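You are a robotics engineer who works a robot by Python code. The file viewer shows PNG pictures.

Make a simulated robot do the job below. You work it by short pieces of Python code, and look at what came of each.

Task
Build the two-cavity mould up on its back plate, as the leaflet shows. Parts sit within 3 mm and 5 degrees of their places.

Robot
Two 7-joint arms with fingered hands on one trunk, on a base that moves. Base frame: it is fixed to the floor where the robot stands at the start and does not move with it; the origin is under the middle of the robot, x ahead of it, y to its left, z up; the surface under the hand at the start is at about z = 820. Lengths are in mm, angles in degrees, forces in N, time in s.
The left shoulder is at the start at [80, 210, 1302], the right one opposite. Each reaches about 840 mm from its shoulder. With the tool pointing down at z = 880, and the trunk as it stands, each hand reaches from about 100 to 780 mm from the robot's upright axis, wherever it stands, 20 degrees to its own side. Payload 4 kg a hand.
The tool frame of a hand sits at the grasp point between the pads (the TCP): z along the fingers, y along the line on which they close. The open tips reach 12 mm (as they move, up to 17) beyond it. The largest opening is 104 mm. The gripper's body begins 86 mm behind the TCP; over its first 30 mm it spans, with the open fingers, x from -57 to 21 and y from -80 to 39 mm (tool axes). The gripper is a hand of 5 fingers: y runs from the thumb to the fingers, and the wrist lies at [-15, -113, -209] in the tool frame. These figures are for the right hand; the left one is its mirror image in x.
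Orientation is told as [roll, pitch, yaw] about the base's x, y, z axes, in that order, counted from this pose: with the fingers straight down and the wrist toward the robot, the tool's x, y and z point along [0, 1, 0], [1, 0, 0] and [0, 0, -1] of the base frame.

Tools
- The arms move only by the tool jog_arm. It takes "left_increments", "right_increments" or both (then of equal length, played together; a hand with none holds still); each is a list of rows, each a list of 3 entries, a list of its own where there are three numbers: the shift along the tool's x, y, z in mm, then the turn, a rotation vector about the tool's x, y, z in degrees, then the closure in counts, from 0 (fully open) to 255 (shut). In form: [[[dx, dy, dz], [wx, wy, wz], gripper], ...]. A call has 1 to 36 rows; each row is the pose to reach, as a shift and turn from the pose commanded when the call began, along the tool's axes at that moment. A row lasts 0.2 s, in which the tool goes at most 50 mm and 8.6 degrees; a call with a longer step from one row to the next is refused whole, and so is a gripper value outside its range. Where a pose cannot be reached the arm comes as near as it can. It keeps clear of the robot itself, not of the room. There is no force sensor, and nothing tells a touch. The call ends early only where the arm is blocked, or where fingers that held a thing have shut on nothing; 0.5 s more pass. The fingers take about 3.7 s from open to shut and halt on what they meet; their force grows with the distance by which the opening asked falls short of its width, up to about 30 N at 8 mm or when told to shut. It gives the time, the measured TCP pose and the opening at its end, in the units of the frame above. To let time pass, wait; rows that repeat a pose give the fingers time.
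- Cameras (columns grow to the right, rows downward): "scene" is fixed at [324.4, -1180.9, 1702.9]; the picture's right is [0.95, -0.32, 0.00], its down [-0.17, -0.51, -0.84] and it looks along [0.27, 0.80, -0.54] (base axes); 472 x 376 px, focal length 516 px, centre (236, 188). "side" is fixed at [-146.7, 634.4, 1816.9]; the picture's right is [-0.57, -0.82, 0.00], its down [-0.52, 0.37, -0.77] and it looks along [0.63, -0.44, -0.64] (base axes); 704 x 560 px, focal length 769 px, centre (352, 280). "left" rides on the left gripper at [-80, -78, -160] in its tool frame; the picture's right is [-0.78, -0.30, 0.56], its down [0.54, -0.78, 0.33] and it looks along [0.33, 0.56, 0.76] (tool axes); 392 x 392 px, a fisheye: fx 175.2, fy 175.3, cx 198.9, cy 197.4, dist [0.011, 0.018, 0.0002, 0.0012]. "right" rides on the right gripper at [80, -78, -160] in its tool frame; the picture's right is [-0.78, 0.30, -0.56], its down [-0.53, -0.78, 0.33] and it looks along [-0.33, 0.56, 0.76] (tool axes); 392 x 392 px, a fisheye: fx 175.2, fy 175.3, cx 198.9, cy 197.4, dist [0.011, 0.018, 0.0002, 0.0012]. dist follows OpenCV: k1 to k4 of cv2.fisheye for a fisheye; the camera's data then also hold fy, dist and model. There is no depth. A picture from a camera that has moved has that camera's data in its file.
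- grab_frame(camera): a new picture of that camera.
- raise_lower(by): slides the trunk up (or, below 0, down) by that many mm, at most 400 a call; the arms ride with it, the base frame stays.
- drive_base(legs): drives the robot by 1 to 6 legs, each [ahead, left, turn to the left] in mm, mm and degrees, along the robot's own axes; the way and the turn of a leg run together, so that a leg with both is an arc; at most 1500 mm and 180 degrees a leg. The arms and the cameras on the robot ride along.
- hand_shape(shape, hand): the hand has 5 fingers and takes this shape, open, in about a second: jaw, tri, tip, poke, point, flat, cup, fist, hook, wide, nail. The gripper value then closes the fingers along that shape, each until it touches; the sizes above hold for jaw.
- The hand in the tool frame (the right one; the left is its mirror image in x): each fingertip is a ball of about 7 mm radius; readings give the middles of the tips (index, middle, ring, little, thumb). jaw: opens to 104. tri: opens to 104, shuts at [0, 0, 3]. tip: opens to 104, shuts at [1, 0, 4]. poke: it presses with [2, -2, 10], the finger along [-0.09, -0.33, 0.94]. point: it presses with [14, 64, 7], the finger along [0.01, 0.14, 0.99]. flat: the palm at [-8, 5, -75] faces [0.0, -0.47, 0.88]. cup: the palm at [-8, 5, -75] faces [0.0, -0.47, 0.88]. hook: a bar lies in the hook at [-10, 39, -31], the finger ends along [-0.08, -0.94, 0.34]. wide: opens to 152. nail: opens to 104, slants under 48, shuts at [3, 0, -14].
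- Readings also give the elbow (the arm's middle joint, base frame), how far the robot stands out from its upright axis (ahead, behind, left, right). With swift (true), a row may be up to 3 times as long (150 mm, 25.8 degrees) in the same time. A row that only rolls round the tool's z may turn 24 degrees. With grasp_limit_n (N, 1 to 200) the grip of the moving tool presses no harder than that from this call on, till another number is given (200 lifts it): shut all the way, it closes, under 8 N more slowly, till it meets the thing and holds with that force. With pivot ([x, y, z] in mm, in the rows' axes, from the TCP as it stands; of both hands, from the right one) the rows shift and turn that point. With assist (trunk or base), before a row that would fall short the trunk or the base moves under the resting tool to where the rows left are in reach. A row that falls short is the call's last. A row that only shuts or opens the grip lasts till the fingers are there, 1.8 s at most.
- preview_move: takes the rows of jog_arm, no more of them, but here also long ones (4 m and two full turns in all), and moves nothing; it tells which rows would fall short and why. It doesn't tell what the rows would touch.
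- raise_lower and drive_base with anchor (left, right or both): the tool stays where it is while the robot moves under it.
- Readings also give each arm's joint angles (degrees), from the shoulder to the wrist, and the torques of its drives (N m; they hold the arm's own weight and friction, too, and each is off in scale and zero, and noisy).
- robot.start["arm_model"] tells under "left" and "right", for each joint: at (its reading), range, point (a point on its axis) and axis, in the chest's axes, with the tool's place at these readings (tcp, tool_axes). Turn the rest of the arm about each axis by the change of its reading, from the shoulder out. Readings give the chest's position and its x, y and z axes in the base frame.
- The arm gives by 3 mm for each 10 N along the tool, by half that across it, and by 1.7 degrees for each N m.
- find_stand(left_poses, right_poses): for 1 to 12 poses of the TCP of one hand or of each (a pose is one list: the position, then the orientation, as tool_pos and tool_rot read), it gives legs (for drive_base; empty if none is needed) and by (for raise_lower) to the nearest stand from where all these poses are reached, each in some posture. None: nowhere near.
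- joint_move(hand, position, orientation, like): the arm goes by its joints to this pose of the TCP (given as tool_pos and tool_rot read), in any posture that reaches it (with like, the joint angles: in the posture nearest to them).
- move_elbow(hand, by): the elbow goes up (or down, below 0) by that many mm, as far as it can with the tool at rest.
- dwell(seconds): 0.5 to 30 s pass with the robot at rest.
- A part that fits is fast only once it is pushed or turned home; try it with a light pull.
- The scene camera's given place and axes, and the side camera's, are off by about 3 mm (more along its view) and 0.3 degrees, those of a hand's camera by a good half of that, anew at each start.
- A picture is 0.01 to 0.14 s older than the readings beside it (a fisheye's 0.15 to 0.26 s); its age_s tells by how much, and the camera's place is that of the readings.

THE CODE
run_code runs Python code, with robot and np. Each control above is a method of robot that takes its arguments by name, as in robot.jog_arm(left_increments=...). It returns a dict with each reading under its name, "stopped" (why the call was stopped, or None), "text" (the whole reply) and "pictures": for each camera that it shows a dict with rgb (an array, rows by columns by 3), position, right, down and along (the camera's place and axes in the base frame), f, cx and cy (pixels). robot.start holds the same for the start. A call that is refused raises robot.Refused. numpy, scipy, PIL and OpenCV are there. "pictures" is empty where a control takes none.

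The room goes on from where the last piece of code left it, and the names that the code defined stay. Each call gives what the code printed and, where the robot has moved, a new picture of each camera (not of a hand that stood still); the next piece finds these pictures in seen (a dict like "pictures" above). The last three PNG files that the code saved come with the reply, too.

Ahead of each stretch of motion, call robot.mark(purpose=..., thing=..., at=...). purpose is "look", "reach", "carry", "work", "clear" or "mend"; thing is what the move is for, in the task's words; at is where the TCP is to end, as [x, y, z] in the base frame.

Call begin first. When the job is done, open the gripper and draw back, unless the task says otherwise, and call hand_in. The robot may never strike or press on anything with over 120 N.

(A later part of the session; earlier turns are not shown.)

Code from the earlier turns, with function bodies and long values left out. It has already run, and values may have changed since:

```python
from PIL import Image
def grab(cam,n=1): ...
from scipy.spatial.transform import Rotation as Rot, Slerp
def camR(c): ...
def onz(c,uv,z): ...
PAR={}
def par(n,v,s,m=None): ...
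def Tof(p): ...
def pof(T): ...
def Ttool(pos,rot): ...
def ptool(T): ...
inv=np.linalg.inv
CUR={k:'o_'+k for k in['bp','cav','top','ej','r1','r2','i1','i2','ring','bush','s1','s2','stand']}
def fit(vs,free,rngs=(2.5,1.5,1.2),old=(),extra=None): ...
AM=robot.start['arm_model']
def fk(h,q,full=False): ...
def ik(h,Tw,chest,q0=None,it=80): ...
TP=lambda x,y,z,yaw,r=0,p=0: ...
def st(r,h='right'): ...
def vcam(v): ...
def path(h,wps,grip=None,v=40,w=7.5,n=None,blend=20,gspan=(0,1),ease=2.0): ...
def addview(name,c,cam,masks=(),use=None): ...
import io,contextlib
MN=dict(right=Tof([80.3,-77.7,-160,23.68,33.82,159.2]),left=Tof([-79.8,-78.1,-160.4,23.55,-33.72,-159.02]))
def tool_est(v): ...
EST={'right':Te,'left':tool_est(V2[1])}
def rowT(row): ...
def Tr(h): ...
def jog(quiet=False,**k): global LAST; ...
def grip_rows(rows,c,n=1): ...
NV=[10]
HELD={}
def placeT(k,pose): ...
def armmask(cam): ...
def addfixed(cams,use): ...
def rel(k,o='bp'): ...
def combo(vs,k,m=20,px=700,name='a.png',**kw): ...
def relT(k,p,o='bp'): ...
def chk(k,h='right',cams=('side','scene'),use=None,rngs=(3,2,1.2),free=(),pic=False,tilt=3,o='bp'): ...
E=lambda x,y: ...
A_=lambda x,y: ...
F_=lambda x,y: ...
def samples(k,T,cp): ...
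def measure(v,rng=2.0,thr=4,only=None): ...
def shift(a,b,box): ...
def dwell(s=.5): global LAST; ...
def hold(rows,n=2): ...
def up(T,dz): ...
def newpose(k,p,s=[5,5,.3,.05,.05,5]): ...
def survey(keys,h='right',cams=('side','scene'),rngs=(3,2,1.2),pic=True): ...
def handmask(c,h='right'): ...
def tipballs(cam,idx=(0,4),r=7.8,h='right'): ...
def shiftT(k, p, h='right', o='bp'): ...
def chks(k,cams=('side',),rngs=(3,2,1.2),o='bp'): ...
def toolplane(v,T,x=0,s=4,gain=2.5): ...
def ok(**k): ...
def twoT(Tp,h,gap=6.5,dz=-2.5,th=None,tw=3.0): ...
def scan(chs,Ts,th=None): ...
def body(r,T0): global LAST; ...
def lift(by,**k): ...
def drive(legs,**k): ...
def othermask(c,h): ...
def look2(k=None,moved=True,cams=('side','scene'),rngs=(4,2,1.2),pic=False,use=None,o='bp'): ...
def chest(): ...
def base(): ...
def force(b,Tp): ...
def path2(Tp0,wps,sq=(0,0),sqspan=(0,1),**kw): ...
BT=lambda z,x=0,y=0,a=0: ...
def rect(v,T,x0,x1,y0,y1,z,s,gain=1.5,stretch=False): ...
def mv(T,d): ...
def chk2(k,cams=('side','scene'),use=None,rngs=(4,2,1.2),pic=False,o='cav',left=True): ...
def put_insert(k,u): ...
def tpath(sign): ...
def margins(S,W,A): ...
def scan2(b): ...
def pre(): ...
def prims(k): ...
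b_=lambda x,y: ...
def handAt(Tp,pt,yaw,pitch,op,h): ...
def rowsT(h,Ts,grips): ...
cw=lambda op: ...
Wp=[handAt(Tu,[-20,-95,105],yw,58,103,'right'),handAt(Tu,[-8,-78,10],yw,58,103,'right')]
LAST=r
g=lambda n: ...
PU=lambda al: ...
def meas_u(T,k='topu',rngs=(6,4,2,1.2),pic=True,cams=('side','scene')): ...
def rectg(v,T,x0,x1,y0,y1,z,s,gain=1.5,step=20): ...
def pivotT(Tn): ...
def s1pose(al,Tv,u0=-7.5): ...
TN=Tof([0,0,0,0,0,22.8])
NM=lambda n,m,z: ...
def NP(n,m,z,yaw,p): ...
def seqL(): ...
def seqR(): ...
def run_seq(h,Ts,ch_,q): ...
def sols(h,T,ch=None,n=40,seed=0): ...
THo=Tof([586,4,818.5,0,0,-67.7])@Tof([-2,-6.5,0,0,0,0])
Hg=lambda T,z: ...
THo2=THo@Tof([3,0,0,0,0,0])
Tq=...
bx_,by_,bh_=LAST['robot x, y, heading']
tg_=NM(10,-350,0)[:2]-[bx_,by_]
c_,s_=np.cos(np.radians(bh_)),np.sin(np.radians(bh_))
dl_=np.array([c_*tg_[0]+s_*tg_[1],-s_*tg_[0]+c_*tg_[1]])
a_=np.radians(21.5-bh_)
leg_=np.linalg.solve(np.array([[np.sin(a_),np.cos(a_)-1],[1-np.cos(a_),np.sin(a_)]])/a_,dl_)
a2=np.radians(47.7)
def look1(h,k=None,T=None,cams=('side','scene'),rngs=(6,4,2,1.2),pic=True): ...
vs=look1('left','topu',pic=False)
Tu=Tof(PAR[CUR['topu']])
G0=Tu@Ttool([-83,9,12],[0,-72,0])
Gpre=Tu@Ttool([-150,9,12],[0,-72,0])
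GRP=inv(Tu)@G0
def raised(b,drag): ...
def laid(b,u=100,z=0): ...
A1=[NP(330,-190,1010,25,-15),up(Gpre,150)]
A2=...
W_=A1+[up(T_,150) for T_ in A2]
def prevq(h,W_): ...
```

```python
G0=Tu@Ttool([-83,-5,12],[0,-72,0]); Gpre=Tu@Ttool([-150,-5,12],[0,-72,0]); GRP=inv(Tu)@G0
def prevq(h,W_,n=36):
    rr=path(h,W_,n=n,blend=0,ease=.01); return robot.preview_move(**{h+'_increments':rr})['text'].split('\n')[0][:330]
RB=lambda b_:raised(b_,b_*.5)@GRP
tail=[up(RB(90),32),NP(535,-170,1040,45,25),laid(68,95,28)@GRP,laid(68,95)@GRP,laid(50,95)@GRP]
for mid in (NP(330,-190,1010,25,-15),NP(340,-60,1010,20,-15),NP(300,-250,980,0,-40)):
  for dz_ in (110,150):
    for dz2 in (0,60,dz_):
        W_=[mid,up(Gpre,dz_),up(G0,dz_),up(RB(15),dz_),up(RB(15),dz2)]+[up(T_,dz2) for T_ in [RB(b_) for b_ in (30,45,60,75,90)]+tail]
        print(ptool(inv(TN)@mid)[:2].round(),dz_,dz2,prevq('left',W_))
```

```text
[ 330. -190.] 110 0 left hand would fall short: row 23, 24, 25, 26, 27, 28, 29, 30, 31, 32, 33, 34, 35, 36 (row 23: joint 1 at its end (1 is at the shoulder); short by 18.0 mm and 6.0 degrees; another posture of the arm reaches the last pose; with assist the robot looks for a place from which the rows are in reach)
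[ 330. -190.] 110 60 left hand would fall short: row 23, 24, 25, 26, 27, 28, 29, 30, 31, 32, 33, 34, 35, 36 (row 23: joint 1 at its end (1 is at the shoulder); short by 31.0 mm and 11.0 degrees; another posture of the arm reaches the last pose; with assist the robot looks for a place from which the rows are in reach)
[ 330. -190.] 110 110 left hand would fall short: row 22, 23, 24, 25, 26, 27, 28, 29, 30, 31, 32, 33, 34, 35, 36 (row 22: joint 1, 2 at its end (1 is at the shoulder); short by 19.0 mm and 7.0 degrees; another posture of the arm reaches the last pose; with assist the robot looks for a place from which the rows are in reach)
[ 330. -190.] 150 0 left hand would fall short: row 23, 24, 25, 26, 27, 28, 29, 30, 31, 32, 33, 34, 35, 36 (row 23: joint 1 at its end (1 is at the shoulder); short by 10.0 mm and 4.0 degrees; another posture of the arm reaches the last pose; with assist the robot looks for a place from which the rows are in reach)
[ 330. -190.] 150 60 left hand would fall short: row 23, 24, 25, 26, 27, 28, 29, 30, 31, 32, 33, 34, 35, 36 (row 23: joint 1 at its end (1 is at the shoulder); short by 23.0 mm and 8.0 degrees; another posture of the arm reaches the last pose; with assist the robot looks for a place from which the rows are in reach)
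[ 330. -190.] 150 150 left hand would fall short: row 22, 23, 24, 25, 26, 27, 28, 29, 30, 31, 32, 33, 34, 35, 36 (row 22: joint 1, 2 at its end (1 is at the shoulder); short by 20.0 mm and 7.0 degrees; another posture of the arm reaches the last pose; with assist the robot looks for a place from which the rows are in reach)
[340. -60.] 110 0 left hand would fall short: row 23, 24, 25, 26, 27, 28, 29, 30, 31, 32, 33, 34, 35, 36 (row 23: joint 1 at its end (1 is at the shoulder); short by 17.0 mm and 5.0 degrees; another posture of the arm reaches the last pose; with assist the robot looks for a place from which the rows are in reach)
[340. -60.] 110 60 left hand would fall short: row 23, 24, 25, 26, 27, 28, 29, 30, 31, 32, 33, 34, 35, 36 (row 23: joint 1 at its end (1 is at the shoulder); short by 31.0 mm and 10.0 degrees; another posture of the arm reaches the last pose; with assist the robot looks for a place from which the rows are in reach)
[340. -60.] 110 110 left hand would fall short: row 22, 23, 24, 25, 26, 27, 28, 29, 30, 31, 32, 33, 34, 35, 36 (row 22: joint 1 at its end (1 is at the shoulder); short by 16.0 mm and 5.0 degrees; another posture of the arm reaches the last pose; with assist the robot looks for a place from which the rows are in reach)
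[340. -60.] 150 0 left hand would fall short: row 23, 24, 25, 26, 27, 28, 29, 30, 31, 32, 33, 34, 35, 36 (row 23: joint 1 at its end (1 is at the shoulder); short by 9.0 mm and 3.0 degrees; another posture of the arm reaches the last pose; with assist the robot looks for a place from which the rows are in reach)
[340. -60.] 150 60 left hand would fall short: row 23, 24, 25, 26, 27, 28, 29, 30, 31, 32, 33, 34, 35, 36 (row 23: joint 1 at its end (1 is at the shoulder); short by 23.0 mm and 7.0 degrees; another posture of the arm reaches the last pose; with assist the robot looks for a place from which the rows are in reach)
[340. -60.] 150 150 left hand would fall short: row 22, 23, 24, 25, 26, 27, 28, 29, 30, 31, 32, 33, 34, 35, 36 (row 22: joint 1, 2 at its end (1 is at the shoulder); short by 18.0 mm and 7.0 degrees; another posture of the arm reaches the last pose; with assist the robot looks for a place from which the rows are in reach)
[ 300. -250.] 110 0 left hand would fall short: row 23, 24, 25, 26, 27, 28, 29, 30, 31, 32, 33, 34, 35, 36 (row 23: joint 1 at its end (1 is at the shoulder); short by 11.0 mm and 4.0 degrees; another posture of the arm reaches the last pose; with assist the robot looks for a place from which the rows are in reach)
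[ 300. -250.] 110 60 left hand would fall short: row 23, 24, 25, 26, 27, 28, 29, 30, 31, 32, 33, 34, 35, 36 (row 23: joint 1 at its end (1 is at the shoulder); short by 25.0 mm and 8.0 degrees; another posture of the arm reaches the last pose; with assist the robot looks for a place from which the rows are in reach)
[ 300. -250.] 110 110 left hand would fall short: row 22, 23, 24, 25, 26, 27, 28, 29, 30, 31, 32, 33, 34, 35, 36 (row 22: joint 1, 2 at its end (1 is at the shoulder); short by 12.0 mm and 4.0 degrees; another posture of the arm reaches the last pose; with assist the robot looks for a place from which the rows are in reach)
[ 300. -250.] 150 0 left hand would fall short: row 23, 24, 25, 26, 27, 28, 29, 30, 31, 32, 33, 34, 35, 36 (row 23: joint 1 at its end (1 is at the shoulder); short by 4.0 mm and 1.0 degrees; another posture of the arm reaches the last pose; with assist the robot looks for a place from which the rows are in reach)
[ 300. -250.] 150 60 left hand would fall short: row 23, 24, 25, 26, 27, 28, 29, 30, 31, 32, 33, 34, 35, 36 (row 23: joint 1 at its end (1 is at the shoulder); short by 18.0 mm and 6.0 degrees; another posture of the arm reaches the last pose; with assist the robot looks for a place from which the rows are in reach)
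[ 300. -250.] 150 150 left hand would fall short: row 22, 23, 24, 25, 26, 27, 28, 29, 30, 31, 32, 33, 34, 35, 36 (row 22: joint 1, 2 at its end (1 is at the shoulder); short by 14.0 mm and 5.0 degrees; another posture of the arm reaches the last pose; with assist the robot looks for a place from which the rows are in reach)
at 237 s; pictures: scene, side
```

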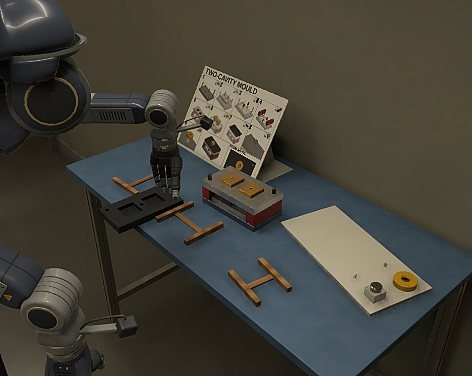

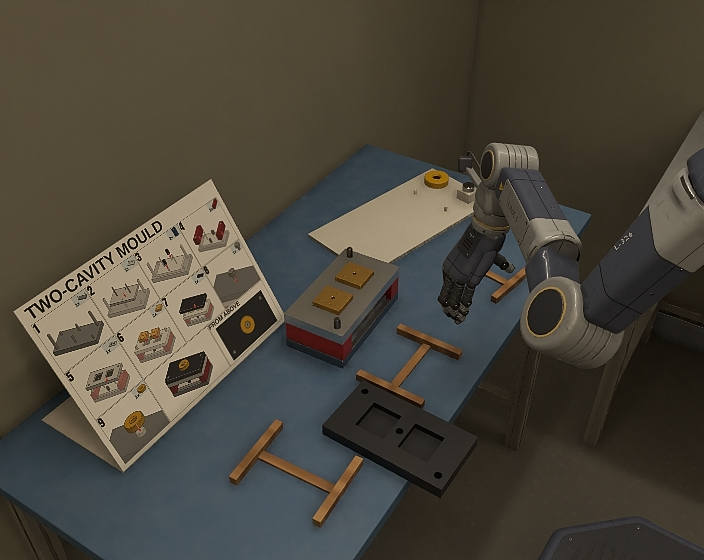

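```python
def sim(h,q,W_,ch=None,wt=np.ones(7),k=0.0):
    ch=chest() if ch is None else ch; q=np.array(q,float); rg=np.array(AM[h]['range']); P_=np.array([ptool(ch@fk(h,q))]+[ptool(T) for T in W_]); P_[:,3:]=np.degrees(np.unwrap(np.radians(P_[:,3:]),axis=0)); out=[]
    for a,b in zip(P_[:-1],P_[1:]):
        n=int(max(np.linalg.norm((b-a)[:3])/8,np.linalg.norm((b-a)[3:])/1.5))+2; mx=0; mm=99
        for i in range(1,n+1):
            p_=a+(b-a)*i/n; Tt=inv(ch)@Ttool(p_[:3],p_[3:]); qa=q.copy()
            for it in range(2):
                T,p,ax=fk(h,q,True); e=np.r_[Tt[:3,3]-T[:3,3],200*Rot.from_matrix(Tt[:3,:3]@T[:3,:3].T).as_rotvec()]
                J=np.vstack([np.cross(ax,T[:3,3]-p).T,200*ax.T])*wt; q=np.clip(q+np.degrees(wt*(J.T@np.linalg.solve(J@J.T+25*np.eye(6),e))),rg[:,0],rg[:,1])
            mx=max(mx,np.abs(q-qa).max()); mm=min(mm,np.minimum(q-rg[:,0],rg[:,1]-q).min())
        out.append((q.copy(),mm,mx))
    return out
chO=Tof([357.5,-93.5,1449.5,0,0,66.7])
print(sim('right',[-13.2,-14.0,-10.2,102.1,-2.3,-87.3,149.8],[TP(561,156,865,32.6)],chO)[-1][0].round(),'real [-30.9,-10.8,-17.5,80.7,-42.7,-71,96.9]')
print(sim('right',[-29.0,-34.1,-9.0,85.0,-29.7,-82.2,149.6],[Hg(THo2,831),Hg(THo2,881),Tq],chO)[-1][0].round(),'real [12.7,-66.4,27,114,34,-54,88.6]')
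print(sim('right',[-19.3,-3.1,36.8,99.9,13.1,-101.5,75.1],Wp,chO)[-1][0].round(),'real [-10.8,-34.1,9.6,99.9,25.8,-54.7,118.2]')
dz_=130; W_=[up(T_,dz_) for T_ in [G0]+[RB(b_) for b_ in (15,30,45,60,75,90)]+tail]
for o_ in sim('left',LAST['left_joint angles'],[NP(330,-190,1010,25,-15),up(Gpre,dz_)]+W_): print(o_[0].round(),round(o_[1]),round(o_[2]))
for so in sols('left',up(Gpre,dz_),n=60):
    o_=sim('left',so[0],W_); print(so[0].round(),[int(x_[1]) for x_ in o_],int(max(x_[2] for x_ in o_)),o_[6][0].round(),o_[-1][0].round())
```

```text
[-32. -11. -16.  80. -43. -70.  97.] real [-30.9,-10.8,-17.5,80.7,-42.7,-71,96.9]
[-17. -66.  17. 116.  30. -39. 124.] real [12.7,-66.4,27,114,34,-54,88.6]
[ -9. -33.  10.  99.  26. -56. 116.] real [-10.8,-34.1,9.6,99.9,25.8,-54.7,118.2]
[  56.   43. -147.  113.  -22. -104.  123.] 0 3
[ 107.   33. -147.   50. -127.  -98.  169.] 0 14
[ 107.   27. -147.   44. -130.  -89.  172.] 0 1
[ 107.   49. -147.   83. -115.  -67.  155.] 0 4
[ 107.   60. -147.  105.  -91.  -47.  136.] 0 3
[  98.   70. -142.  118.  -43.  -39.  106.] 0 5
[  74.   92. -131.  119.    3.  -40.  100.] 6 4
[  50.  115. -139.  106.   48.  -21.   91.] 8 5
[  40.  111. -137.   83.  113.  -33.   31.] 0 14
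[  42.  115. -134.   85.  116.  -37.   28.] 9 1
[  21.  120. -145.   84.  123.  -47.   86.] 2 2
[  15.  116. -145.   79.  141.  -48.  122.] 2 1
[  14.  112. -146.   78.  139.  -46.  123.] 1 1
[  36.   99. -136.   74.  144.  -43.   98.] 1 2
[-18. -25.  23.  44.   1.  88.  10.] [27, 31, 23, 23, 24, 0, 0, 0, 0, 0, 0, 0] 3 [-107.  -66.   97.   88.   58.  -79.   29.] [-107.  -63.   91.   81.   82.  -77.  117.]
[-42. -29.  15.  44.  30.  91.  -2.] [24, 24, 19, 20, 27, 21, 13, 8, 3, 0, 1, 4] 4 [  -8.   42.   33.   83.  -15. -101.  -25.] [ -24.   48.   61.   74.  -23. -111.   62.]
[ 13. -20.  26.  44. -31.  91.  22.] [24, 33, 28, 11, 0, 0, 0, 0, 0, 0, 0, 0] 5 [-107.  -66.   97.   88.   59.  -79.   29.] [-107.  -63.   91.   81.   82.  -77.  117.]
[  57.  -14.   17.   44.  117. -101. -149.] [15, 20, 34, 28, 27, 23, 14, 9, 0, 0, 0, 0] 4 [  29.   40.  -23.   83.   17. -101.   -1.] [  15.   35.   -8.   74.   27. -109.   93.]
[ -71.  -31.    4.   44. -114. -102.  168.] [2, 4, 4, 0, 0, 0, 0, 0, 0, 0, 0, 0] 5 [-107.  -66.   97.   88.   59.  -79.   29.] [-107.  -63.   91.   81.   82.  -77.  117.]
at 237 s; pictures: none, as the robot has not moved
```

```python
def selfmotion(h,q,step=4,n=60):
    T0=fk(h,q); rg=np.array(AM[h]['range']); res={0:np.array(q,float)}
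    for sg_ in (1,-1):
        qq=np.array(q,float); pv=None
        for i in range(1,n):
            T,p,ax=fk(h,qq,True); J=np.vstack([np.cross(ax,T[:3,3]-p).T,200*ax.T]); nv=np.linalg.svd(J)[2][-1]
            nv=nv*np.sign(nv[0])*sg_ if pv is None else nv*np.sign(nv@pv); pv=nv; qq=qq+nv*step
            for it in range(3):
                T,p,ax=fk(h,qq,True); e=np.r_[T0[:3,3]-T[:3,3],200*Rot.from_matrix(T0[:3,:3]@T[:3,:3].T).as_rotvec()]; J=np.vstack([np.cross(ax,T[:3,3]-p).T,200*ax.T]); qq=qq+np.degrees(np.linalg.pinv(J)@e)
            if (qq<rg[:,0]).any() or (qq>rg[:,1]).any(): break
            res[sg_*i]=qq.copy()
    return [res[i] for i in sorted(res)]
tail=[up(RB(90),30),NP(540,-160,1036,45,28),laid(68,95,24)@GRP,laid(68,95)@GRP,laid(50,95)@GRP,NP(535,-150,920,90,55),NP(535,-135,850,90,55)]
dz_=130
for at_ in (15,90):
  W_=[up(G0,dz_)]+[up(RB(b_),dz_) for b_ in (15,30,45,60,75,90) if b_<=at_]+[up(RB(b_),50) for b_ in (15,30,45,60,75,90) if b_>=at_]+[up(T_,50) for T_ in tail]
  for qs in ([57,-14,17,44,117,-101,-149],[-42,-29,15,44,30,91,-2]):
    for q_ in selfmotion('left',ik('left',up(Gpre,dz_),chest(),qs)[0],step=4,n=20)[::3]:
        o_=sim('left',q_,W_); print(at_,q_.round(),[int(x_[1]) for x_ in o_],int(max(x_[2] for x_ in o_)),o_[7][0].round(),o_[-1][0].round())
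```

```text
9. -89.  -7.] [ 11.  33.  14.  40.  10. -78.  68.]
15 [  54.  -15.   18.   44.  118. -101. -149.] [15, 20, 25, 27, 39, 39, 38, 26, 21, 9, 6, 7, 11, 17, 25] 4 [ 29.  32. -24.  78.  14. -88.  -3.] [ 16.  32.   3.  40.  16. -77.  70.]
15 [  64.  -14.   15.   44.  112. -103. -148.] [13, 21, 26, 28, 39, 39, 39, 27, 23, 9, 6, 8, 12, 18, 26] 4 [ 35.  34. -34.  78.  19. -87.   0.] [ 20.  32.  -7.  40.  22. -77.  72.]
15 [  73.  -13.   11.   44.  107. -105. -147.] [11, 22, 27, 29, 38, 39, 39, 29, 24, 10, 7, 9, 12, 19, 27] 3 [ 41.  37. -44.  78.  24. -86.   5.] [ 24.  33. -17.  40.  28. -76.  74.]
15 [  83.  -13.    7.   44.  101. -107. -147.] [9, 21, 24, 24, 29, 27, 27, 31, 27, 12, 8, 10, 14, 21, 28] 3 [ 46.  40. -54.  78.  30. -83.   9.] [ 28.  34. -26.  40.  33. -75.  76.]
15 [  93.  -13.    3.   44.   96. -109. -147.] [7, 13, 14, 14, 18, 13, 6, 34, 29, 13, 10, 11, 15, 23, 30] 11 [ 50.  45. -63.  78.  35. -81.  13.] [ 31.  35. -35.  40.  39. -73.  78.]
15 [ 103.  -13.   -1.   44.   91. -111. -146.] [2, 3, 4, 4, 8, 0, 0, 33, 29, 13, 9, 11, 15, 22, 29] 23 [ 49.  44. -61.  78.  34. -81.  12.] [ 31.  34. -33.  40.  38. -74.  78.]
15 [-72. -31.   4.  44.  66. 102. -12.] [13, 16, 17, 14, 6, 0, 0, 0, 0, 0, 0, 0, 0, 0, 0] 39 [-107.  -26.  129.  103.  164.  107. -170.] [-107.  -17.  137.   80.  164.  102.  -90.]
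15 [-65. -31.   7.  44.  58.  99. -10.] [16, 18, 19, 17, 12, 0, 0, 0, 0, 0, 0, 0, 0, 0, 0] 39 [-107.  -26.  129.  103.  164.  107. -170.] [-107.  -17.  137.   80.  164.  102.  -90.]
15 [-58. -31.   9.  44.  49.  96.  -8.] [19, 20, 21, 20, 19, 0, 0, 0, 0, 0, 0, 0, 0, 0, 0] 39 [-107.  -26.  129.  103.  164.  107. -170.] [-107.  -17.  137.   80.  164.  102.  -90.]
15 [-51. -30.  12.  44.  41.  94.  -5.] [22, 22, 23, 23, 22, 38, 37, 25, 20, 12, 8, 9, 13, 15, 24] 6 [ -1.  32.  22.  78.  -5. -90. -19.] [ -1.  37.  47.  40. -11. -78.  59.]
15 [-44. -29.  15.  44.  32.  92.  -2.] [24, 24, 25, 25, 25, 35, 37, 26, 21, 14, 10, 12, 15, 16, 25] 4 [ -9.  34.  34.  78. -11. -89. -24.] [ -4.  39.  58.  40. -19. -77.  56.]
15 [-37. -28.  17.  44.  23.  90.   1.] [25, 26, 27, 27, 27, 33, 36, 27, 22, 17, 14, 15, 18, 18, 27] 3 [-16.  37.  46.  78. -17. -88. -29.] [ -7.  42.  69.  40. -28. -76.  53.]
15 [-29. -27.  20.  44.  15.  89.   4.] [27, 28, 29, 29, 28, 31, 36, 29, 25, 21, 19, 20, 21, 21, 29] 6 [-22.  42.  58.  78. -25. -85. -34.] [ -8.  46.  79.  40. -37. -74.  50.]
15 [-22. -26.  22.  44.   6.  88.   8.] [27, 30, 30, 30, 29, 30, 2, 0, 0, 0, 0, 0, 0, 0, 0] 4 [-107.  -55.   97.   82.   47.  -74.   24.] [-107.  -45.   90.   51.   72.  -61.   92.]
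15 [-15. -24.  23.  44.  -2.  88.  11.] [27, 31, 32, 32, 28, 28, 4, 0, 0, 0, 0, 0, 0, 0, 0] 3 [-107.  -57.   94.   82.   49.  -72.   25.] [-107.  -45.   90.   51.   72.  -61.   92.]
15 [ -7. -23.  25.  44. -11.  88.  14.] [27, 33, 33, 33, 27, 21, 3, 0, 0, 0, 0, 0, 0, 0, 0] 3 [-107.  -60.   91.   82.   52.  -70.   27.] [-107.  -45.   90.   51.   72.  -61.   92.]
15 [  1. -22.  25.  44. -19.  89.  18.] [26, 34, 35, 34, 26, 14, 0, 0, 0, 0, 0, 0, 0, 0, 0] 4 [-107.  -63.   88.   82.   54.  -68.   29.] [-107.  -45.   90.   51.   72.  -61.   92.]
15 [  9. -20.  26.  44. -27.  91.  21.] [25, 34, 36, 35, 24, 7, 0, 0, 0, 0, 0, 0, 0, 0, 0] 5 [-107.  -63.   87.   82.   55.  -67.   29.] [-107.  -45.   90.   51.   72.  -61.   92.]
15 [ 17. -19.  26.  44. -35.  92.  23.] [23, 33, 37, 37, 21, 1, 0, 0, 0, 0, 0, 0, 0, 0, 0] 8 [-107.  -63.   87.   82.   55.  -67.   29.] [-107.  -45.   90.   51.   72.  -61.   92.]
90 [   1.  -22.   25.   44.  161.  -89. -163.] [3, 2, 4, 0, 0, 0, 0, 0, 0, 0, 0, 0, 0, 0, 0] 39 [-107.  -27.  129.  101.  164.  106. -168.] [-107.  -17.  137.   80.  164.  102.  -90.]
90 [   9.  -20.   26.   44.  153.  -90. -160.] [11, 9, 13, 4, 0, 0, 0, 0, 0, 0, 0, 0, 0, 0, 0] 39 [-107.  -27.  129.  101.  164.  106. -168.] [-107.  -17.  137.   80.  164.  102.  -90.]
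90 [  17.  -19.   26.   44.  145.  -92. -157.] [13, 14, 21, 8, 0, 0, 0, 0, 0, 0, 0, 0, 0, 0, 0] 39 [-107.  -27.  129.  101.  164.  106. -168.] [-107.  -17.  137.   80.  164.  102.  -90.]
90 [  26.  -18.   25.   44.  138.  -94. -154.] [15, 16, 28, 5, 0, 0, 0, 0, 0, 0, 0, 0, 0, 0, 0] 39 [-107.  -27.  129.  101.  164.  106. -168.] [-107.  -17.  137.   80.  164.  102.  -90.]
90 [  35.  -16.   23.   44.  131.  -96. -152.] [16, 17, 32, 28, 27, 22, 12, 13, 20, 10, 6, 7, 11, 15, 24] 7 [ 11.  31.   3.  78.   3. -90. -13.] [  5.  34.  29.  40.   1. -78.  64.]
90 [  45.  -15.   21.   44.  124.  -98. -151.] [17, 19, 33, 28, 27, 22, 12, 13, 20, 9, 5, 7, 11, 16, 24] 5 [ 20.  31. -10.  78.   8. -89.  -8.] [ 10.  33.  16.  40.   9. -78.  67.]
90 [  54.  -15.   18.   44.  118. -101. -149.] [15, 20, 34, 28, 27, 23, 13, 14, 21, 9, 6, 7, 11, 17, 25] 4 [ 27.  32. -22.  78.  13. -89.  -4.] [ 15.  32.   4.  40.  15. -78.  70.]
90 [  64.  -14.   15.   44.  112. -103. -148.] [13, 21, 34, 28, 27, 24, 15, 16, 22, 9, 6, 8, 11, 18, 26] 3 [ 34.  34. -33.  78.  18. -87.  -0.] [ 19.  32.  -5.  40.  21. -77.  72.]
90 [  73.  -13.   11.   44.  107. -105. -147.] [11, 22, 33, 28, 27, 25, 17, 18, 24, 10, 7, 8, 12, 19, 27] 3 [ 40.  36. -43.  78.  23. -86.   4.] [ 23.  33. -15.  40.  27. -76.  74.]
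90 [  83.  -13.    7.   44.  101. -107. -147.] [9, 21, 26, 28, 27, 27, 19, 20, 26, 11, 8, 10, 13, 21, 28] 3 [ 45.  40. -52.  78.  29. -84.   8.] [ 27.  33. -24.  40.  32. -75.  76.]
90 [  93.  -13.    3.   44.   96. -109. -147.] [7, 13, 16, 20, 12, 12, 22, 23, 29, 13, 9, 11, 15, 22, 29] 6 [ 49.  44. -61.  78.  34. -81.  12.] [ 31.  34. -33.  40.  37. -74.  78.]
90 [ 103.  -13.   -1.   44.   91. -111. -146.] [2, 3, 6, 9, 0, 0, 22, 23, 29, 13, 9, 11, 15, 22, 29] 26 [ 49.  44. -61.  78.  34. -81.  12.] [ 31.  34. -33.  40.  38. -74.  78.]
90 [-72. -31.   4.  44.  66. 102. -12.] [13, 16, 4, 0, 0, 0, 0, 0, 0, 0, 0, 0, 0, 0, 0] 39 [-107.  -27.  129.  101.  164.  106. -168.] [-107.  -17.  137.   80.  164.  102.  -90.]
90 [-65. -31.   7.  44.  58.  99. -10.] [16, 18, 8, 0, 0, 0, 0, 0, 0, 0, 0, 0, 0, 0, 0] 39 [-107.  -27.  129.  101.  164.  106. -168.] [-107.  -17.  137.   80.  164.  102.  -90.]
90 [-58. -31.   9.  44.  49.  96.  -8.] [19, 20, 12, 3, 0, 0, 0, 0, 0, 0, 0, 0, 0, 0, 0] 39 [-107.  -27.  129.  101.  164.  106. -168.] [-107.  -17.  137.   80.  164.  102.  -90.]
90 [-51. -30.  12.  44.  41.  94.  -5.] [22, 22, 16, 17, 27, 21, 12, 13, 20, 11, 8, 9, 12, 15, 24] 6 [ -0.  32.  20.  78.  -5. -90. -19.] [ -1.  36.  45.  40. -10. -78.  60.]
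90 [-44. -29.  15.  44.  32.  92.  -2.] [24, 24, 18, 19, 27, 21, 13, 14, 21, 14, 10, 11, 14, 16, 25] 4 [ -8.  34.  32.  78. -10. -89. -23.] [ -4.  39.  57.  40. -18. -77.  57.]
90 [-37. -28.  17.  44.  23.  90.   1.] [25, 26, 20, 21, 27, 21, 14, 15, 22, 17, 14, 15, 18, 18, 27] 3 [-15.  37.  45.  78. -17. -88. -28.] [ -6.  42.  68.  40. -27. -76.  53.]
90 [-29. -27.  20.  44.  15.  89.   4.] [27, 28, 22, 22, 27, 22, 17, 18, 24, 21, 18, 19, 20, 21, 29] 11 [-21.  41.  56.  78. -24. -86. -34.] [ -8.  45.  78.  40. -36. -74.  50.]
90 [-22. -26.  22.  44.   6.  88.   8.] [27, 30, 23, 23, 26, 0, 0, 0, 0, 0, 0, 0, 0, 0, 0] 4 [-107.  -62.   89.   82.   54.  -68.   29.] [-107.  -45.   90.   51.   72.  -61.   92.]
90 [-15. -24.  23.  44.  -2.  88.  11.] [27, 31, 24, 23, 23, 0, 0, 0, 0, 0, 0, 0, 0, 0, 0] 3 [-107.  -62.   89.   82.   54.  -68.   29.] [-107.  -45.   90.   51.   72.  -61.   92.]
90 [ -7. -23.  25.  44. -11.  88.  14.] [27, 33, 25, 20, 14, 0, 0, 0, 0, 0, 0, 0, 0, 0, 0] 3 [-107.  -62.   89.   82.   54.  -68.   29.] [-107.  -45.   90.   51.   72.  -61.   92.]
90 [  1. -22.  25.  44. -19.  89.  18.] [26, 34, 26, 16, 5, 0, 0, 0, 0, 0, 0, 0, 0, 0, 0] 3 [-107.  -62.   89.   82.   54.  -68.   29.] [-107.  -45.   90.   51.   72.  -61.   92.]
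90 [  9. -20.  26.  44. -27.  91.  21.] [25, 34, 27, 13, 0, 0, 0, 0, 0, 0, 0, 0, 0, 0, 0] 4 [-107.  -62.   89.   82.   54.  -68.   29.] [-107.  -45.   90.   51.   72.  -61.   92.]
90 [ 17. -19.  26.  44. -35.  92.  23.] [23, 33, 29, 8, 0, 0, 0, 0, 0, 0, 0, 0, 0, 0, 0] 7 [-107.  -62.   89.   82.   54.  -68.   29.] [-107.  -45.   90.   51.   72.  -61.   92.]
at 237 s; pictures: none, as the robot has not moved
```

```python
Wapp=[NP(400,-170,1030,20,-5),NP(335,-85,1020,0,-45),up(Gpre,dz_)]
for q_ in selfmotion('left',LAST['left_joint angles'],step=4,n=40)[::3]:
    o_=sim('left',q_,Wapp); el_=(chest()@np.r_[fk('left',q_,True)[1][3],1])[:3]
    print(q_.round(),el_.round(),[int(x_[1]) for x_ in o_],int(max(x_[2] for x_ in o_)),o_[-1][0].round())
```

```text
[-53.  22.  42.  82. -26. -95.  69.] [ 222. -155. 1168.] [20, 8, 1] 3 [ -64.  -31.    7.   44. -123.  -99.  170.]
[-47.  21.  33.  82. -22. -96.  72.] [ 220. -139. 1164.] [18, 9, 0] 4 [ -60.  -31.    8.   44. -128.  -97.  171.]
[-41.  19.  24.  82. -19. -97.  74.] [ 219. -125. 1162.] [18, 10, 0] 5 [ -57.  -31.   10.   44. -132.  -96.  172.]
[-34.  19.  15.  82. -16. -98.  76.] [ 219. -111. 1160.] [17, 10, 0] 7 [ -54.  -30.   11.   44. -136.  -95.  172.]
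[-27.  18.   6.  82. -13. -98.  78.] [ 219.  -99. 1160.] [16, 11, 0] 12 [ -51.  -30.   12.   44. -139.  -94.  172.]
[-20.  18.  -3.  82. -10. -99.  81.] [ 220.  -87. 1160.] [16, 20, 19] 10 [ 32. -17.  24.  44. -47.  95.  27.]
[-13.  19. -12.  82.  -7. -99.  83.] [ 220.  -74. 1160.] [15, 20, 21] 4 [ 23. -18.  25.  44. -40.  93.  25.]
[ -6.  19. -21.  82.  -4. -99.  85.] [ 222.  -61. 1161.] [15, 20, 22] 3 [ 15. -19.  26.  44. -33.  92.  23.]
[  0.  20. -31.  82.  -1. -99.  88.] [ 223.  -48. 1163.] [15, 19, 21] 3 [  8. -20.  26.  44. -26.  90.  20.]
[  7.  22. -40.  82.   3. -99.  90.] [ 226.  -33. 1167.] [15, 19, 20] 3 [  2. -22.  26.  44. -20.  89.  18.]
[ 12.  24. -48.  82.   7. -99.  94.] [ 229.  -16. 1171.] [15, 19, 20] 3 [ -4. -23.  25.  44. -14.  89.  16.]
[ 17.  27. -57.  82.  11. -99.  97.] [ 234.    2. 1178.] [15, 18, 19] 8 [ -9. -23.  24.  44.  -9.  88.  14.]
[ 22.  30. -65.  82.  17. -98. 101.] [ 241.   22. 1188.] [15, 0, 0] 5 [ 107.   33. -147.   50. -127.  -98.  169.]
[ 25.  35. -73.  82.  22. -96. 106.] [ 249.   43. 1201.] [15, 0, 0] 5 [ 107.   33. -147.   50. -127.  -98.  169.]
[ 26.  40. -80.  82.  29. -94. 110.] [ 260.   63. 1218.] [15, 0, 0] 6 [ 107.   33. -147.   50. -127.  -98.  169.]
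[ 27.  45. -87.  82.  35. -91. 115.] [ 273.   81. 1238.] [13, 0, 0] 6 [ 107.   33. -147.   50. -127.  -98.  169.]
[ 27.  51. -94.  82.  41. -88. 119.] [ 287.   97. 1262.] [11, 0, 0] 6 [ 107.   33. -147.   50. -127.  -98.  169.]
[  26.   56. -100.   82.   48.  -84.  123.] [ 303.  108. 1288.] [9, 0, 0] 7 [ 107.   33. -147.   50. -127.  -98.  169.]
[  25.   62. -106.   82.   54.  -79.  127.] [ 319.  115. 1315.] [6, 0, 0] 7 [ 107.   33. -147.   50. -127.  -98.  169.]
[  23.   68. -112.   82.   60.  -74.  130.] [ 336.  117. 1344.] [3, 0, 0] 7 [ 107.   33. -147.   50. -127.  -98.  169.]
[  20.   73. -118.   82.   66.  -69.  133.] [ 353.  113. 1373.] [0, 0, 0] 7 [ 107.   33. -147.   50. -127.  -98.  169.]
[  17.   78. -124.   82.   72.  -63.  136.] [ 370.  104. 1401.] [0, 0, 0] 7 [ 107.   33. -147.   50. -127.  -98.  169.]
[  13.   83. -130.   82.   77.  -57.  137.] [ 385.   91. 1427.] [0, 0, 0] 7 [ 107.   33. -147.   50. -127.  -98.  169.]
[  10.   87. -136.   82.   83.  -52.  139.] [ 398.   73. 1451.] [0, 0, 0] 7 [ 107.   33. -147.   50. -127.  -98.  169.]
[   5.   91. -143.   82.   90.  -46.  139.] [ 409.   51. 1472.] [0, 0, 0] 7 [ 107.   33. -147.   50. -127.  -98.  169.]
at 237 s; pictures: none, as the robot has not moved
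```

```python
qg=ik('left',up(Gpre,dz_),chest(),[64,-14,15,44,112,-103,-148],it=8)[0]
Tj=up(Gpre,dz_+20); qj=sim('left',qg,[Tj])[-1][0]; print(qg.round(),qj.round(),ptool(Tj))
q0=np.array(LAST['left_joint angles'])
for f_ in np.linspace(0,1,11):
    T_=inv(TN)@chest()@fk('left',q0+(qj-q0)*f_); pts_=(T_@np.array([[0,60,3,1],[0,-60,3,1],[-80,-78,-160,1],[15,-113,-209,1]]).T).T[:,:3]
    print(T_[:3,3].round(),'lowest',pts_[pts_[:,2].argmin()].round())
```

```text
[  61.  -14.   16.   44.  114. -102. -148.] [  62.  -18.   14.   52.  116. -100. -145.] [324.56  58.18 980.22  -0.31 -71.98  21.21]
[ 450. -292.  997.] lowest [ 479. -248.  968.]
[ 412. -289.  987.] lowest [ 441. -259.  944.]
[ 382. -290.  991.] lowest [ 410. -280.  939.]
[ 364. -289. 1001.] lowest [ 393. -302.  951.]
[ 356. -283. 1012.] lowest [ 391. -314.  975.]
[ 356. -272. 1019.] lowest [ 400. -310. 1004.]
[ 361. -254. 1021.] lowest [ 309. -228. 1009.]
[ 369. -226. 1018.] lowest [ 321. -215.  985.]
[ 373. -186. 1010.] lowest [ 336. -188.  963.]
[ 361. -132.  997.] lowest [ 339. -138.  942.]
[322. -72. 980.] lowest [306. -72. 922.]
at 237 s; pictures: none, as the robot has not moved
```

```python
robot.mark(purpose='mend',thing='top plate',at=G0[:3,3].round().tolist())
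pj=ptool(Tj); LAST=robot.joint_move(hand='left',position=pj[:3].round(1).tolist(),orientation=pj[3:].round(1).tolist(),like=qj.round(0).tolist()); st(LAST,'left'); EST['left']=Tr('left')
if not LAST['stopped'] and np.abs(ptool(EST['left'])-pj).max()<5:
    lift(-130)
    vs=look1('left','topu'); Tu=Tof(PAR[CUR['topu']])
    print(prevq('left',[Gpre,G0]+[RB(b_) for b_ in (15,30,45,60,75,90)]+[up(T_,-80) for T_ in [RB(90)]+tail]))
```

```text
Traceback (most recent call last):
  File "code115", line 2, in <module>
    pj=ptool(Tj); LAST=robot.joint_move(hand='left',position=pj[:3].round(1).tolist(),orientation=pj[3:].round(1).tolist(),like=qj.round(0).tolist()); st(LAST,'left'); EST['left']=Tr('left')
                       ~~~~~~~~~~~~~~~~^^^^^^^^^^^^^^^^^^^^^^^^^^^^^^^^^^^^^^^^^^^^^^^^^^^^^^^^^^^^^^^^^^^^^^^^^^^^^^^^^^^^^^^^^^^^^^^^^^^^^^^^^^^^^^
Refused: it found no way there; nothing moved
at 237 s; pictures: scene, side
```

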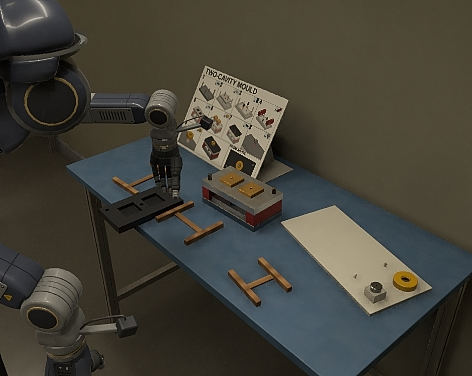

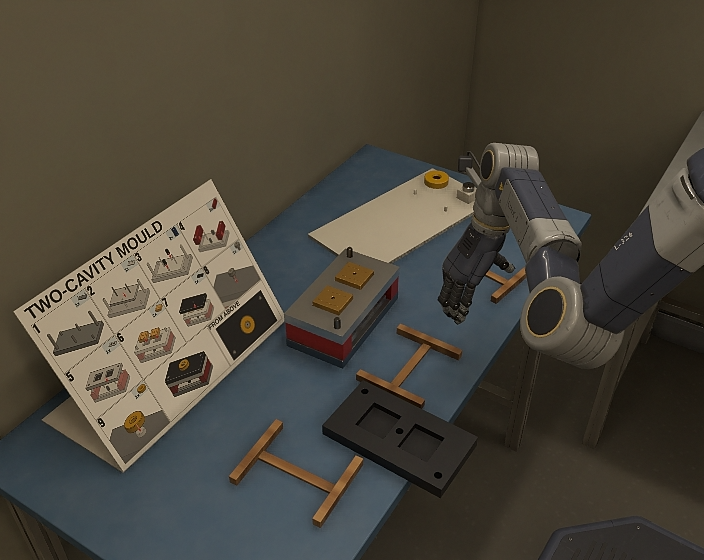

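```python
Wfw=[up(G0,dz_)]+[up(RB(b_),dz_) for b_ in (15,30,45,60,75,90)]+[up(T_,50) for T_ in [RB(90)]+tail]
for Wapp in ([NP(440,-70,1040,0,-15),NP(380,-72,1010,0,-50),up(Gpre,dz_)],[NP(440,-30,1020,0,-15),NP(380,-30,1000,0,-50),up(Gpre,dz_)]):
  for q_ in selfmotion('left',LAST['left_joint angles'],step=4,n=40)[9:42:3]:
    o_=sim('left',q_,Wapp); el_=(chest()@np.r_[fk('left',q_,True)[1][3],1])[:3]; o2=sim('left',o_[-1][0],Wfw)
    print(q_.round()[:3],el_.round(),[int(x_[1]) for x_ in o_],int(max(x_[2] for x_ in o_)),o_[-1][0].round(),min(int(x_[1]) for x_ in o2),int(max(x_[2] for x_ in o2)))
  print(prevq('left',Wapp+Wfw))
```

```text
[-34.  19.  15.] [ 219. -111. 1160.] [17, 23, 23] 3 [-33. -28.  19.  44.  19.  89.   3.] 16 4
[-27.  18.   6.] [ 219.  -99. 1160.] [16, 21, 22] 3 [-40. -29.  16.  44.  27.  91.  -0.] 12 3
[-20.  18.  -3.] [ 220.  -87. 1160.] [16, 19, 20] 4 [-46. -29.  14.  44.  35.  92.  -3.] 9 4
[-13.  19. -12.] [ 220.  -74. 1160.] [16, 16, 18] 10 [-53. -30.  11.  44.  43.  94.  -6.] 7 10
[ -6.  19. -21.] [ 222.  -61. 1161.] [15, 31, 17] 13 [  26.  -18.   25.   44.  138.  -94. -154.] 0 39
[  0.  20. -31.] [ 223.  -48. 1163.] [15, 33, 18] 7 [  32.  -17.   24.   44.  133.  -95. -153.] 6 9
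[  7.  22. -40.] [ 226.  -33. 1167.] [15, 34, 17] 5 [  39.  -16.   22.   44.  128.  -97. -152.] 6 6
[ 12.  24. -48.] [ 229.  -16. 1171.] [15, 34, 16] 4 [  47.  -15.   20.   44.  123.  -99. -150.] 5 5
[ 17.  27. -57.] [ 234.    2. 1178.] [16, 34, 14] 7 [  56.  -14.   18.   44.  117. -101. -149.] 6 4
[ 22.  30. -65.] [ 241.   22. 1188.] [6, 0, 0] 8 [ 107.   33. -147.   50. -127.  -98.  170.] 0 14
[ 25.  35. -73.] [ 249.   43. 1201.] [12, 0, 0] 6 [ 107.   33. -147.   50. -127.  -98.  170.] 0 14
every row is in reach
[-34.  19.  15.] [ 219. -111. 1160.] [17, 15, 17] 5 [-50. -30.  13.  44.  39.  93.  -5.] 8 6
[-27.  18.   6.] [ 219.  -99. 1160.] [16, 23, 16] 29 [  23.  -18.   25.   44.  141.  -93. -155.] 0 39
[-20.  18.  -3.] [ 220.  -87. 1160.] [16, 34, 16] 8 [  23.  -18.   25.   44.  141.  -93. -155.] 0 39
[-13.  19. -12.] [ 220.  -74. 1160.] [16, 37, 17] 5 [  28.  -17.   24.   44.  137.  -94. -154.] 7 19
[ -6.  19. -21.] [ 222.  -61. 1161.] [15, 39, 19] 4 [  34.  -17.   23.   44.  132.  -96. -153.] 6 8
[  0.  20. -31.] [ 223.  -48. 1163.] [15, 40, 17] 4 [  41.  -16.   22.   44.  127.  -97. -151.] 6 6
[  7.  22. -40.] [ 226.  -33. 1167.] [15, 40, 15] 4 [  49.  -15.   20.   44.  121.  -99. -150.] 5 4
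[ 12.  24. -48.] [ 229.  -16. 1171.] [15, 41, 13] 4 [  58.  -14.   17.   44.  116. -101. -149.] 6 4
[ 17.  27. -57.] [ 234.    2. 1178.] [16, 38, 11] 6 [  68.  -14.   13.   44.  110. -104. -148.] 6 3
[ 22.  30. -65.] [ 241.   22. 1188.] [2, 0, 0] 62 [ 107.   33. -147.   50.   52.   98.  -10.] 0 6
[ 25.  35. -73.] [ 249.   43. 1201.] [7, 0, 0] 17 [ 107.   33. -147.   50. -127.  -98.  170.] 0 14
every row is in reach
at 237 s; pictures: scene, side
```

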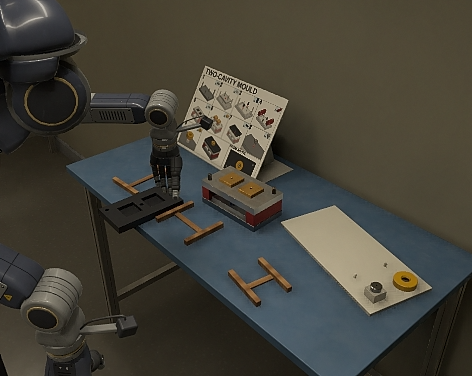

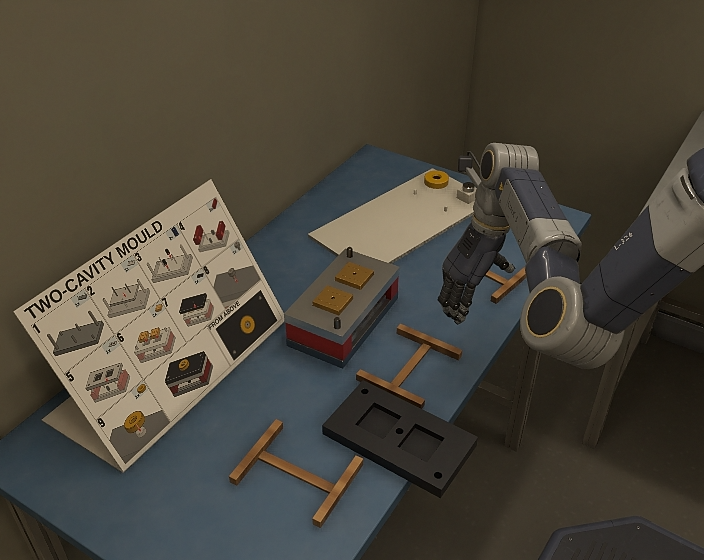

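```python
robot.mark(purpose='mend',thing='top plate',at=G0[:3,3].round().tolist())
LAST=robot.move_elbow(hand='left',by=-28); st(LAST,'left')
Wapp=[NP(440,-40,1020,0,-15),NP(380,-40,1000,0,-50),up(Gpre,dz_)]
tx_=prevq('left',Wapp+Wfw); print(tx_)
if 'every row' in tx_:
    rl=hold(path('left',Wapp,grip=110,v=35,w=6.5,blend=15)); ok(left=rl); jog(left=rl)
    print(prevq('left',Wfw))
```

```text
t 237.9 stopped None left [526.8, -94.6, 994.4] [0.1, 26.0, 79.4] w 102.8 q [17.0, 26.5, -56.3, 82.2, 10.9, -98.6, 96.7] tq [0.27, 9.34, 1.47, 5.79, -0.41, 0.02, 0.06] chest [140.9, -312.8, 1450.0] elb [232.1, 2.6, 1176.4]
  tips [[-6.2, 55.9, 3.9], [11.0, 59.6, 3.8], [28.8, 60.3, 0.2], [42.7, 57.0, -18.8], [0.0, -60.6, 2.7]]
every row is in reach
t 243.3 stopped None left [325.2, 57.7, 959.8] [-0.5, -72.1, 21.5] w 59.1 q [62.2, -13.9, 14.6, 43.8, 113.8, -102.1, -148.9] tq [0.11, -0.23, -0.35, 4.02, 0.58, -1.06, 0.02] chest [140.8, -313.4, 1451.4] elb [137.9, -180.3, 1165.5]
  tips [[-5.8, 36.0, 3.8], [11.3, 37.3, 3.9], [27.8, 38.0, -0.2], [42.0, 38.8, -12.3], [-0.2, -36.9, 3.1]]
  est [324.56  58.18 960.22  -0.31 -71.98  21.21]
!! ["left joints allow a turn about the tool's z of: [30.0, -110.0]"]
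every row is in reach
at 243 s; pictures: scene, left, side
```

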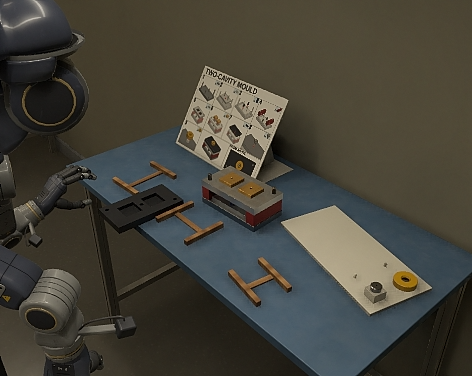

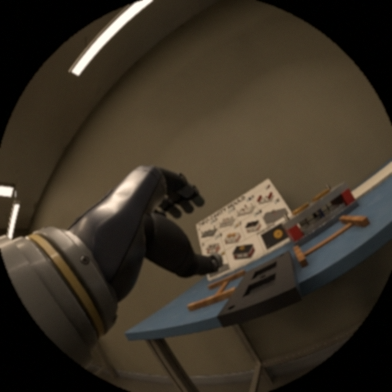

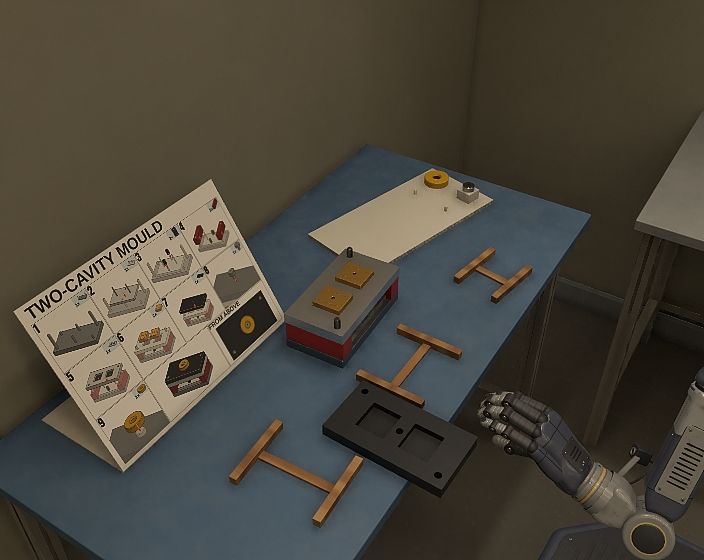

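```python
vs=look1('left','topu',pic=False); Tu=Tof(PAR[CUR['topu']])
for z_ in (750,800,850): print(z_,(inv(TN)@np.r_[onz(vcam(vs[1]),np.array([637.,221.]),z_),1])[:2].round())
print('right hand',ptool(inv(TN)@EST['right']).round())
lift(-130)
G0=Tu@Ttool([-83,-5,11.5],[0,-72,0]); GRP=inv(Tu)@G0
vs=look1('left','topu')
```

```text
o_topu_151 [462.89 116.31 818.17  -0.19   0.12  20.89] +- [0.1  0.1  0.11 0.13 0.07 0.07] | left151 672 mad px 0.23 | side151 138 mad px 0.1 | scene151 136 mad px 0.1
was [324.56  58.18 960.22  -0.31 -71.98  21.21] now [322.77  58.21 958.81  -0.88 -72.17  22.03] read [325.2  57.7 959.8  -0.5 -72.1  21.5]
tips in plate [[-137.3, -10.5, 173.5], [-136.9, 6.7, 174.6], [-140.7, 23.1, 176.5], [-152.1, 37.3, 180.9], [-160.2, -5.1, 104.2]]
750 [ 338. -997.]
800 [ 327. -920.]
850 [ 316. -843.]
right hand [  42. -630.  952.   -0.   40. -137.]
left [323.17  57.01 828.01  -0.98 -72.17  22.03] [62.4, -13.9, 14.6, 43.9, 113.7, -102.3, -148.8]
right [ 283.25 -564.06  822.26   -0.39   39.81 -113.83] [12.7, -66.6, 27.1, 114.2, 34.4, -54.3, 88.6]
None [143.0, -313.4, 20.2] [140.1, -313.8, 1320.6] []
o_topu_152 [462.96 116.31 818.05  -0.14  -0.01  20.92] +- [0.1  0.1  0.11 0.13 0.08 0.07] | left152 322 mad px 0.26 | side152 138 mad px 0.1 | scene152 133 mad px 0.1
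was [323.17  57.01 828.01  -0.98 -72.17  22.03] now [326.06  57.11 829.69  -0.34 -72.03  21.44] read [325.6  56.5 829.   -0.6 -72.1  21.5]
tips in plate [[-134.3, -12.2, 44.7], [-133.8, 4.9, 45.9], [-137.6, 21.4, 47.9], [-148.9, 35.5, 52.4], [-157.5, -6.6, -24.4]]
at 245 s; pictures: scene, right, left, side, a.png
```

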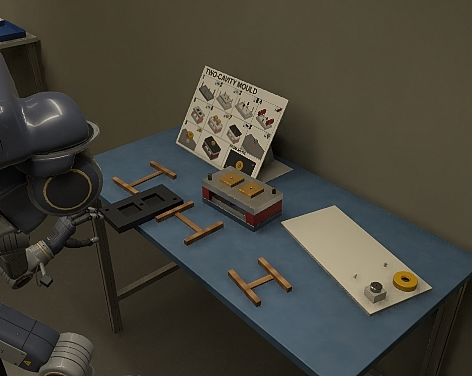

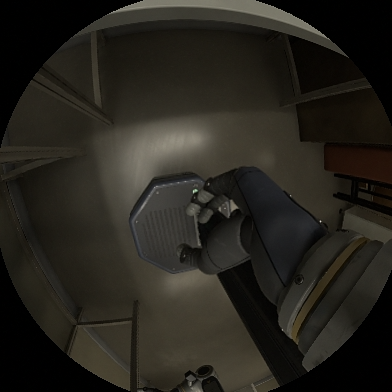

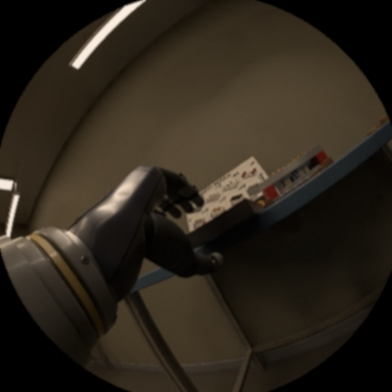

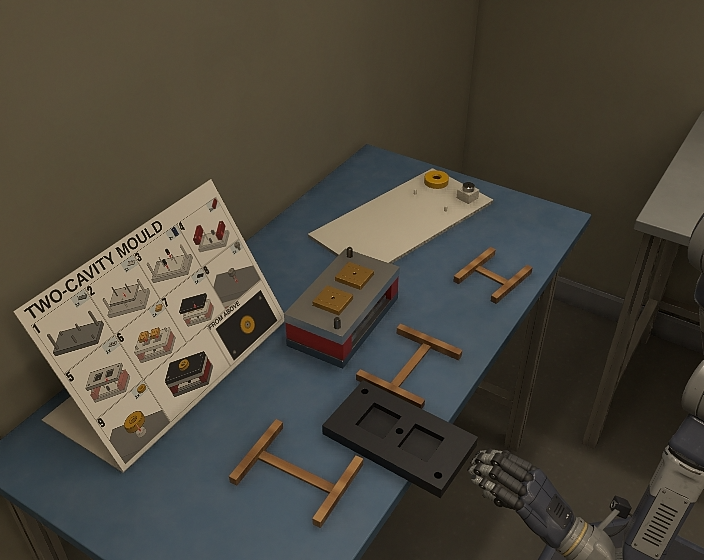

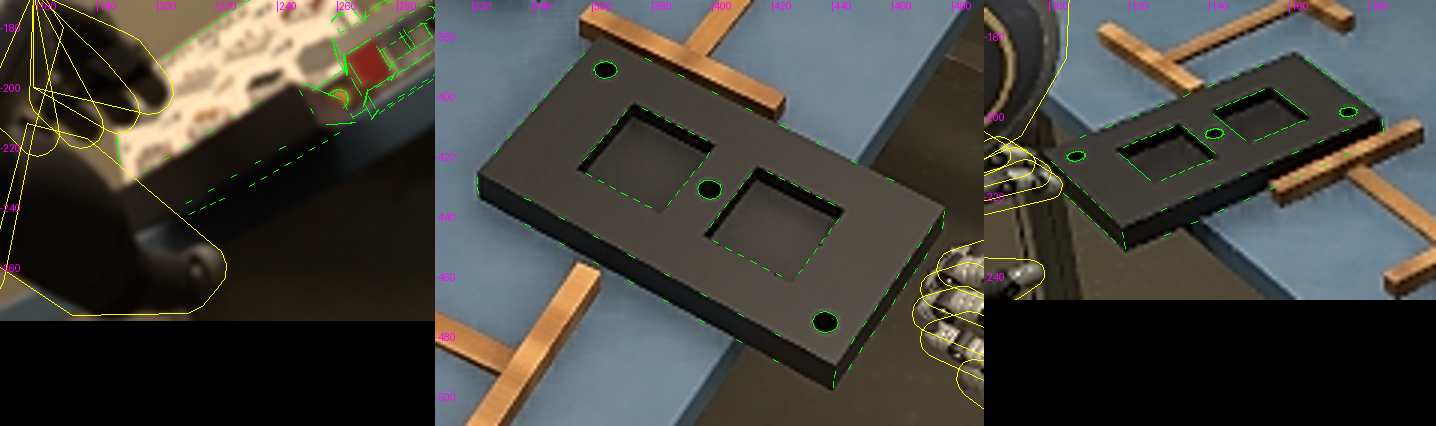

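```python
Tu=Tof([462.92,116.33,818.05,0,0,20.92]); G0=Tu@Ttool([-84,-5,11.5],[0,-72,0]); GRP=inv(Tu)@G0
robot.mark(purpose='mend',thing='top plate',at=G0[:3,3].round().tolist())
rl=grip_rows(hold(path('left',[G0],grip=140,v=18),1),255,3); ok(left=rl); B0=base(); jog(left=rl,grasp_limit_n=200); force(B0,Tu)
vs=look1('left','topu')
```

```text
t 249.5 stopped None left [385.3, 81.2, 829.4] [0.2, -72.6, 20.8] w 17.9 q [63.6, -10.1, -2.3, 41.5, 124.6, -92.3, -153.2] tq [-0.47, -0.4, -0.6, 4.26, 0.15, -1.43, 0.18] chest [139.9, -313.2, 1320.9] elb [132.8, -157.7, 1030.9]
  tips [[-6.4, 18.9, 3.9], [10.2, 19.9, 4.2], [27.1, 18.7, 0.5], [41.8, 13.9, -12.4], [-0.9, -13.0, 2.9]]
  est [386.24  81.67 829.55  -0.   -72.    20.92]
!! ["left joints allow a turn about the tool's z of: [30.0, -110.0]"]
left force on hand, plate axes [-0.4  1.3 -0.7]
right force on hand, plate axes [ 0.2 -0.3 -1.6]
o_topu_153 [462.98 116.33 818.    -0.08  -0.01  20.95] +- [0.12 0.11 0.12 0.14 0.1  0.08] | left153 327 mad px 0.29 | side153 112 mad px 0.1 | scene153 106 mad px 0.09
was [386.24  81.67 829.55  -0.   -72.    20.92] now [385.64  81.6  828.03   0.21 -72.53  20.99] read [385.3  81.2 829.4   0.2 -72.6  20.8]
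tips in plate [[-75.2, -11.2, 26.9], [-74.7, 5.4, 27.8], [-78.7, 22.3, 27.8], [-92.5, 36.9, 27.1], [-85.8, -5.7, -3.2]]
at 250 s; pictures: scene, left, side, a.png
```

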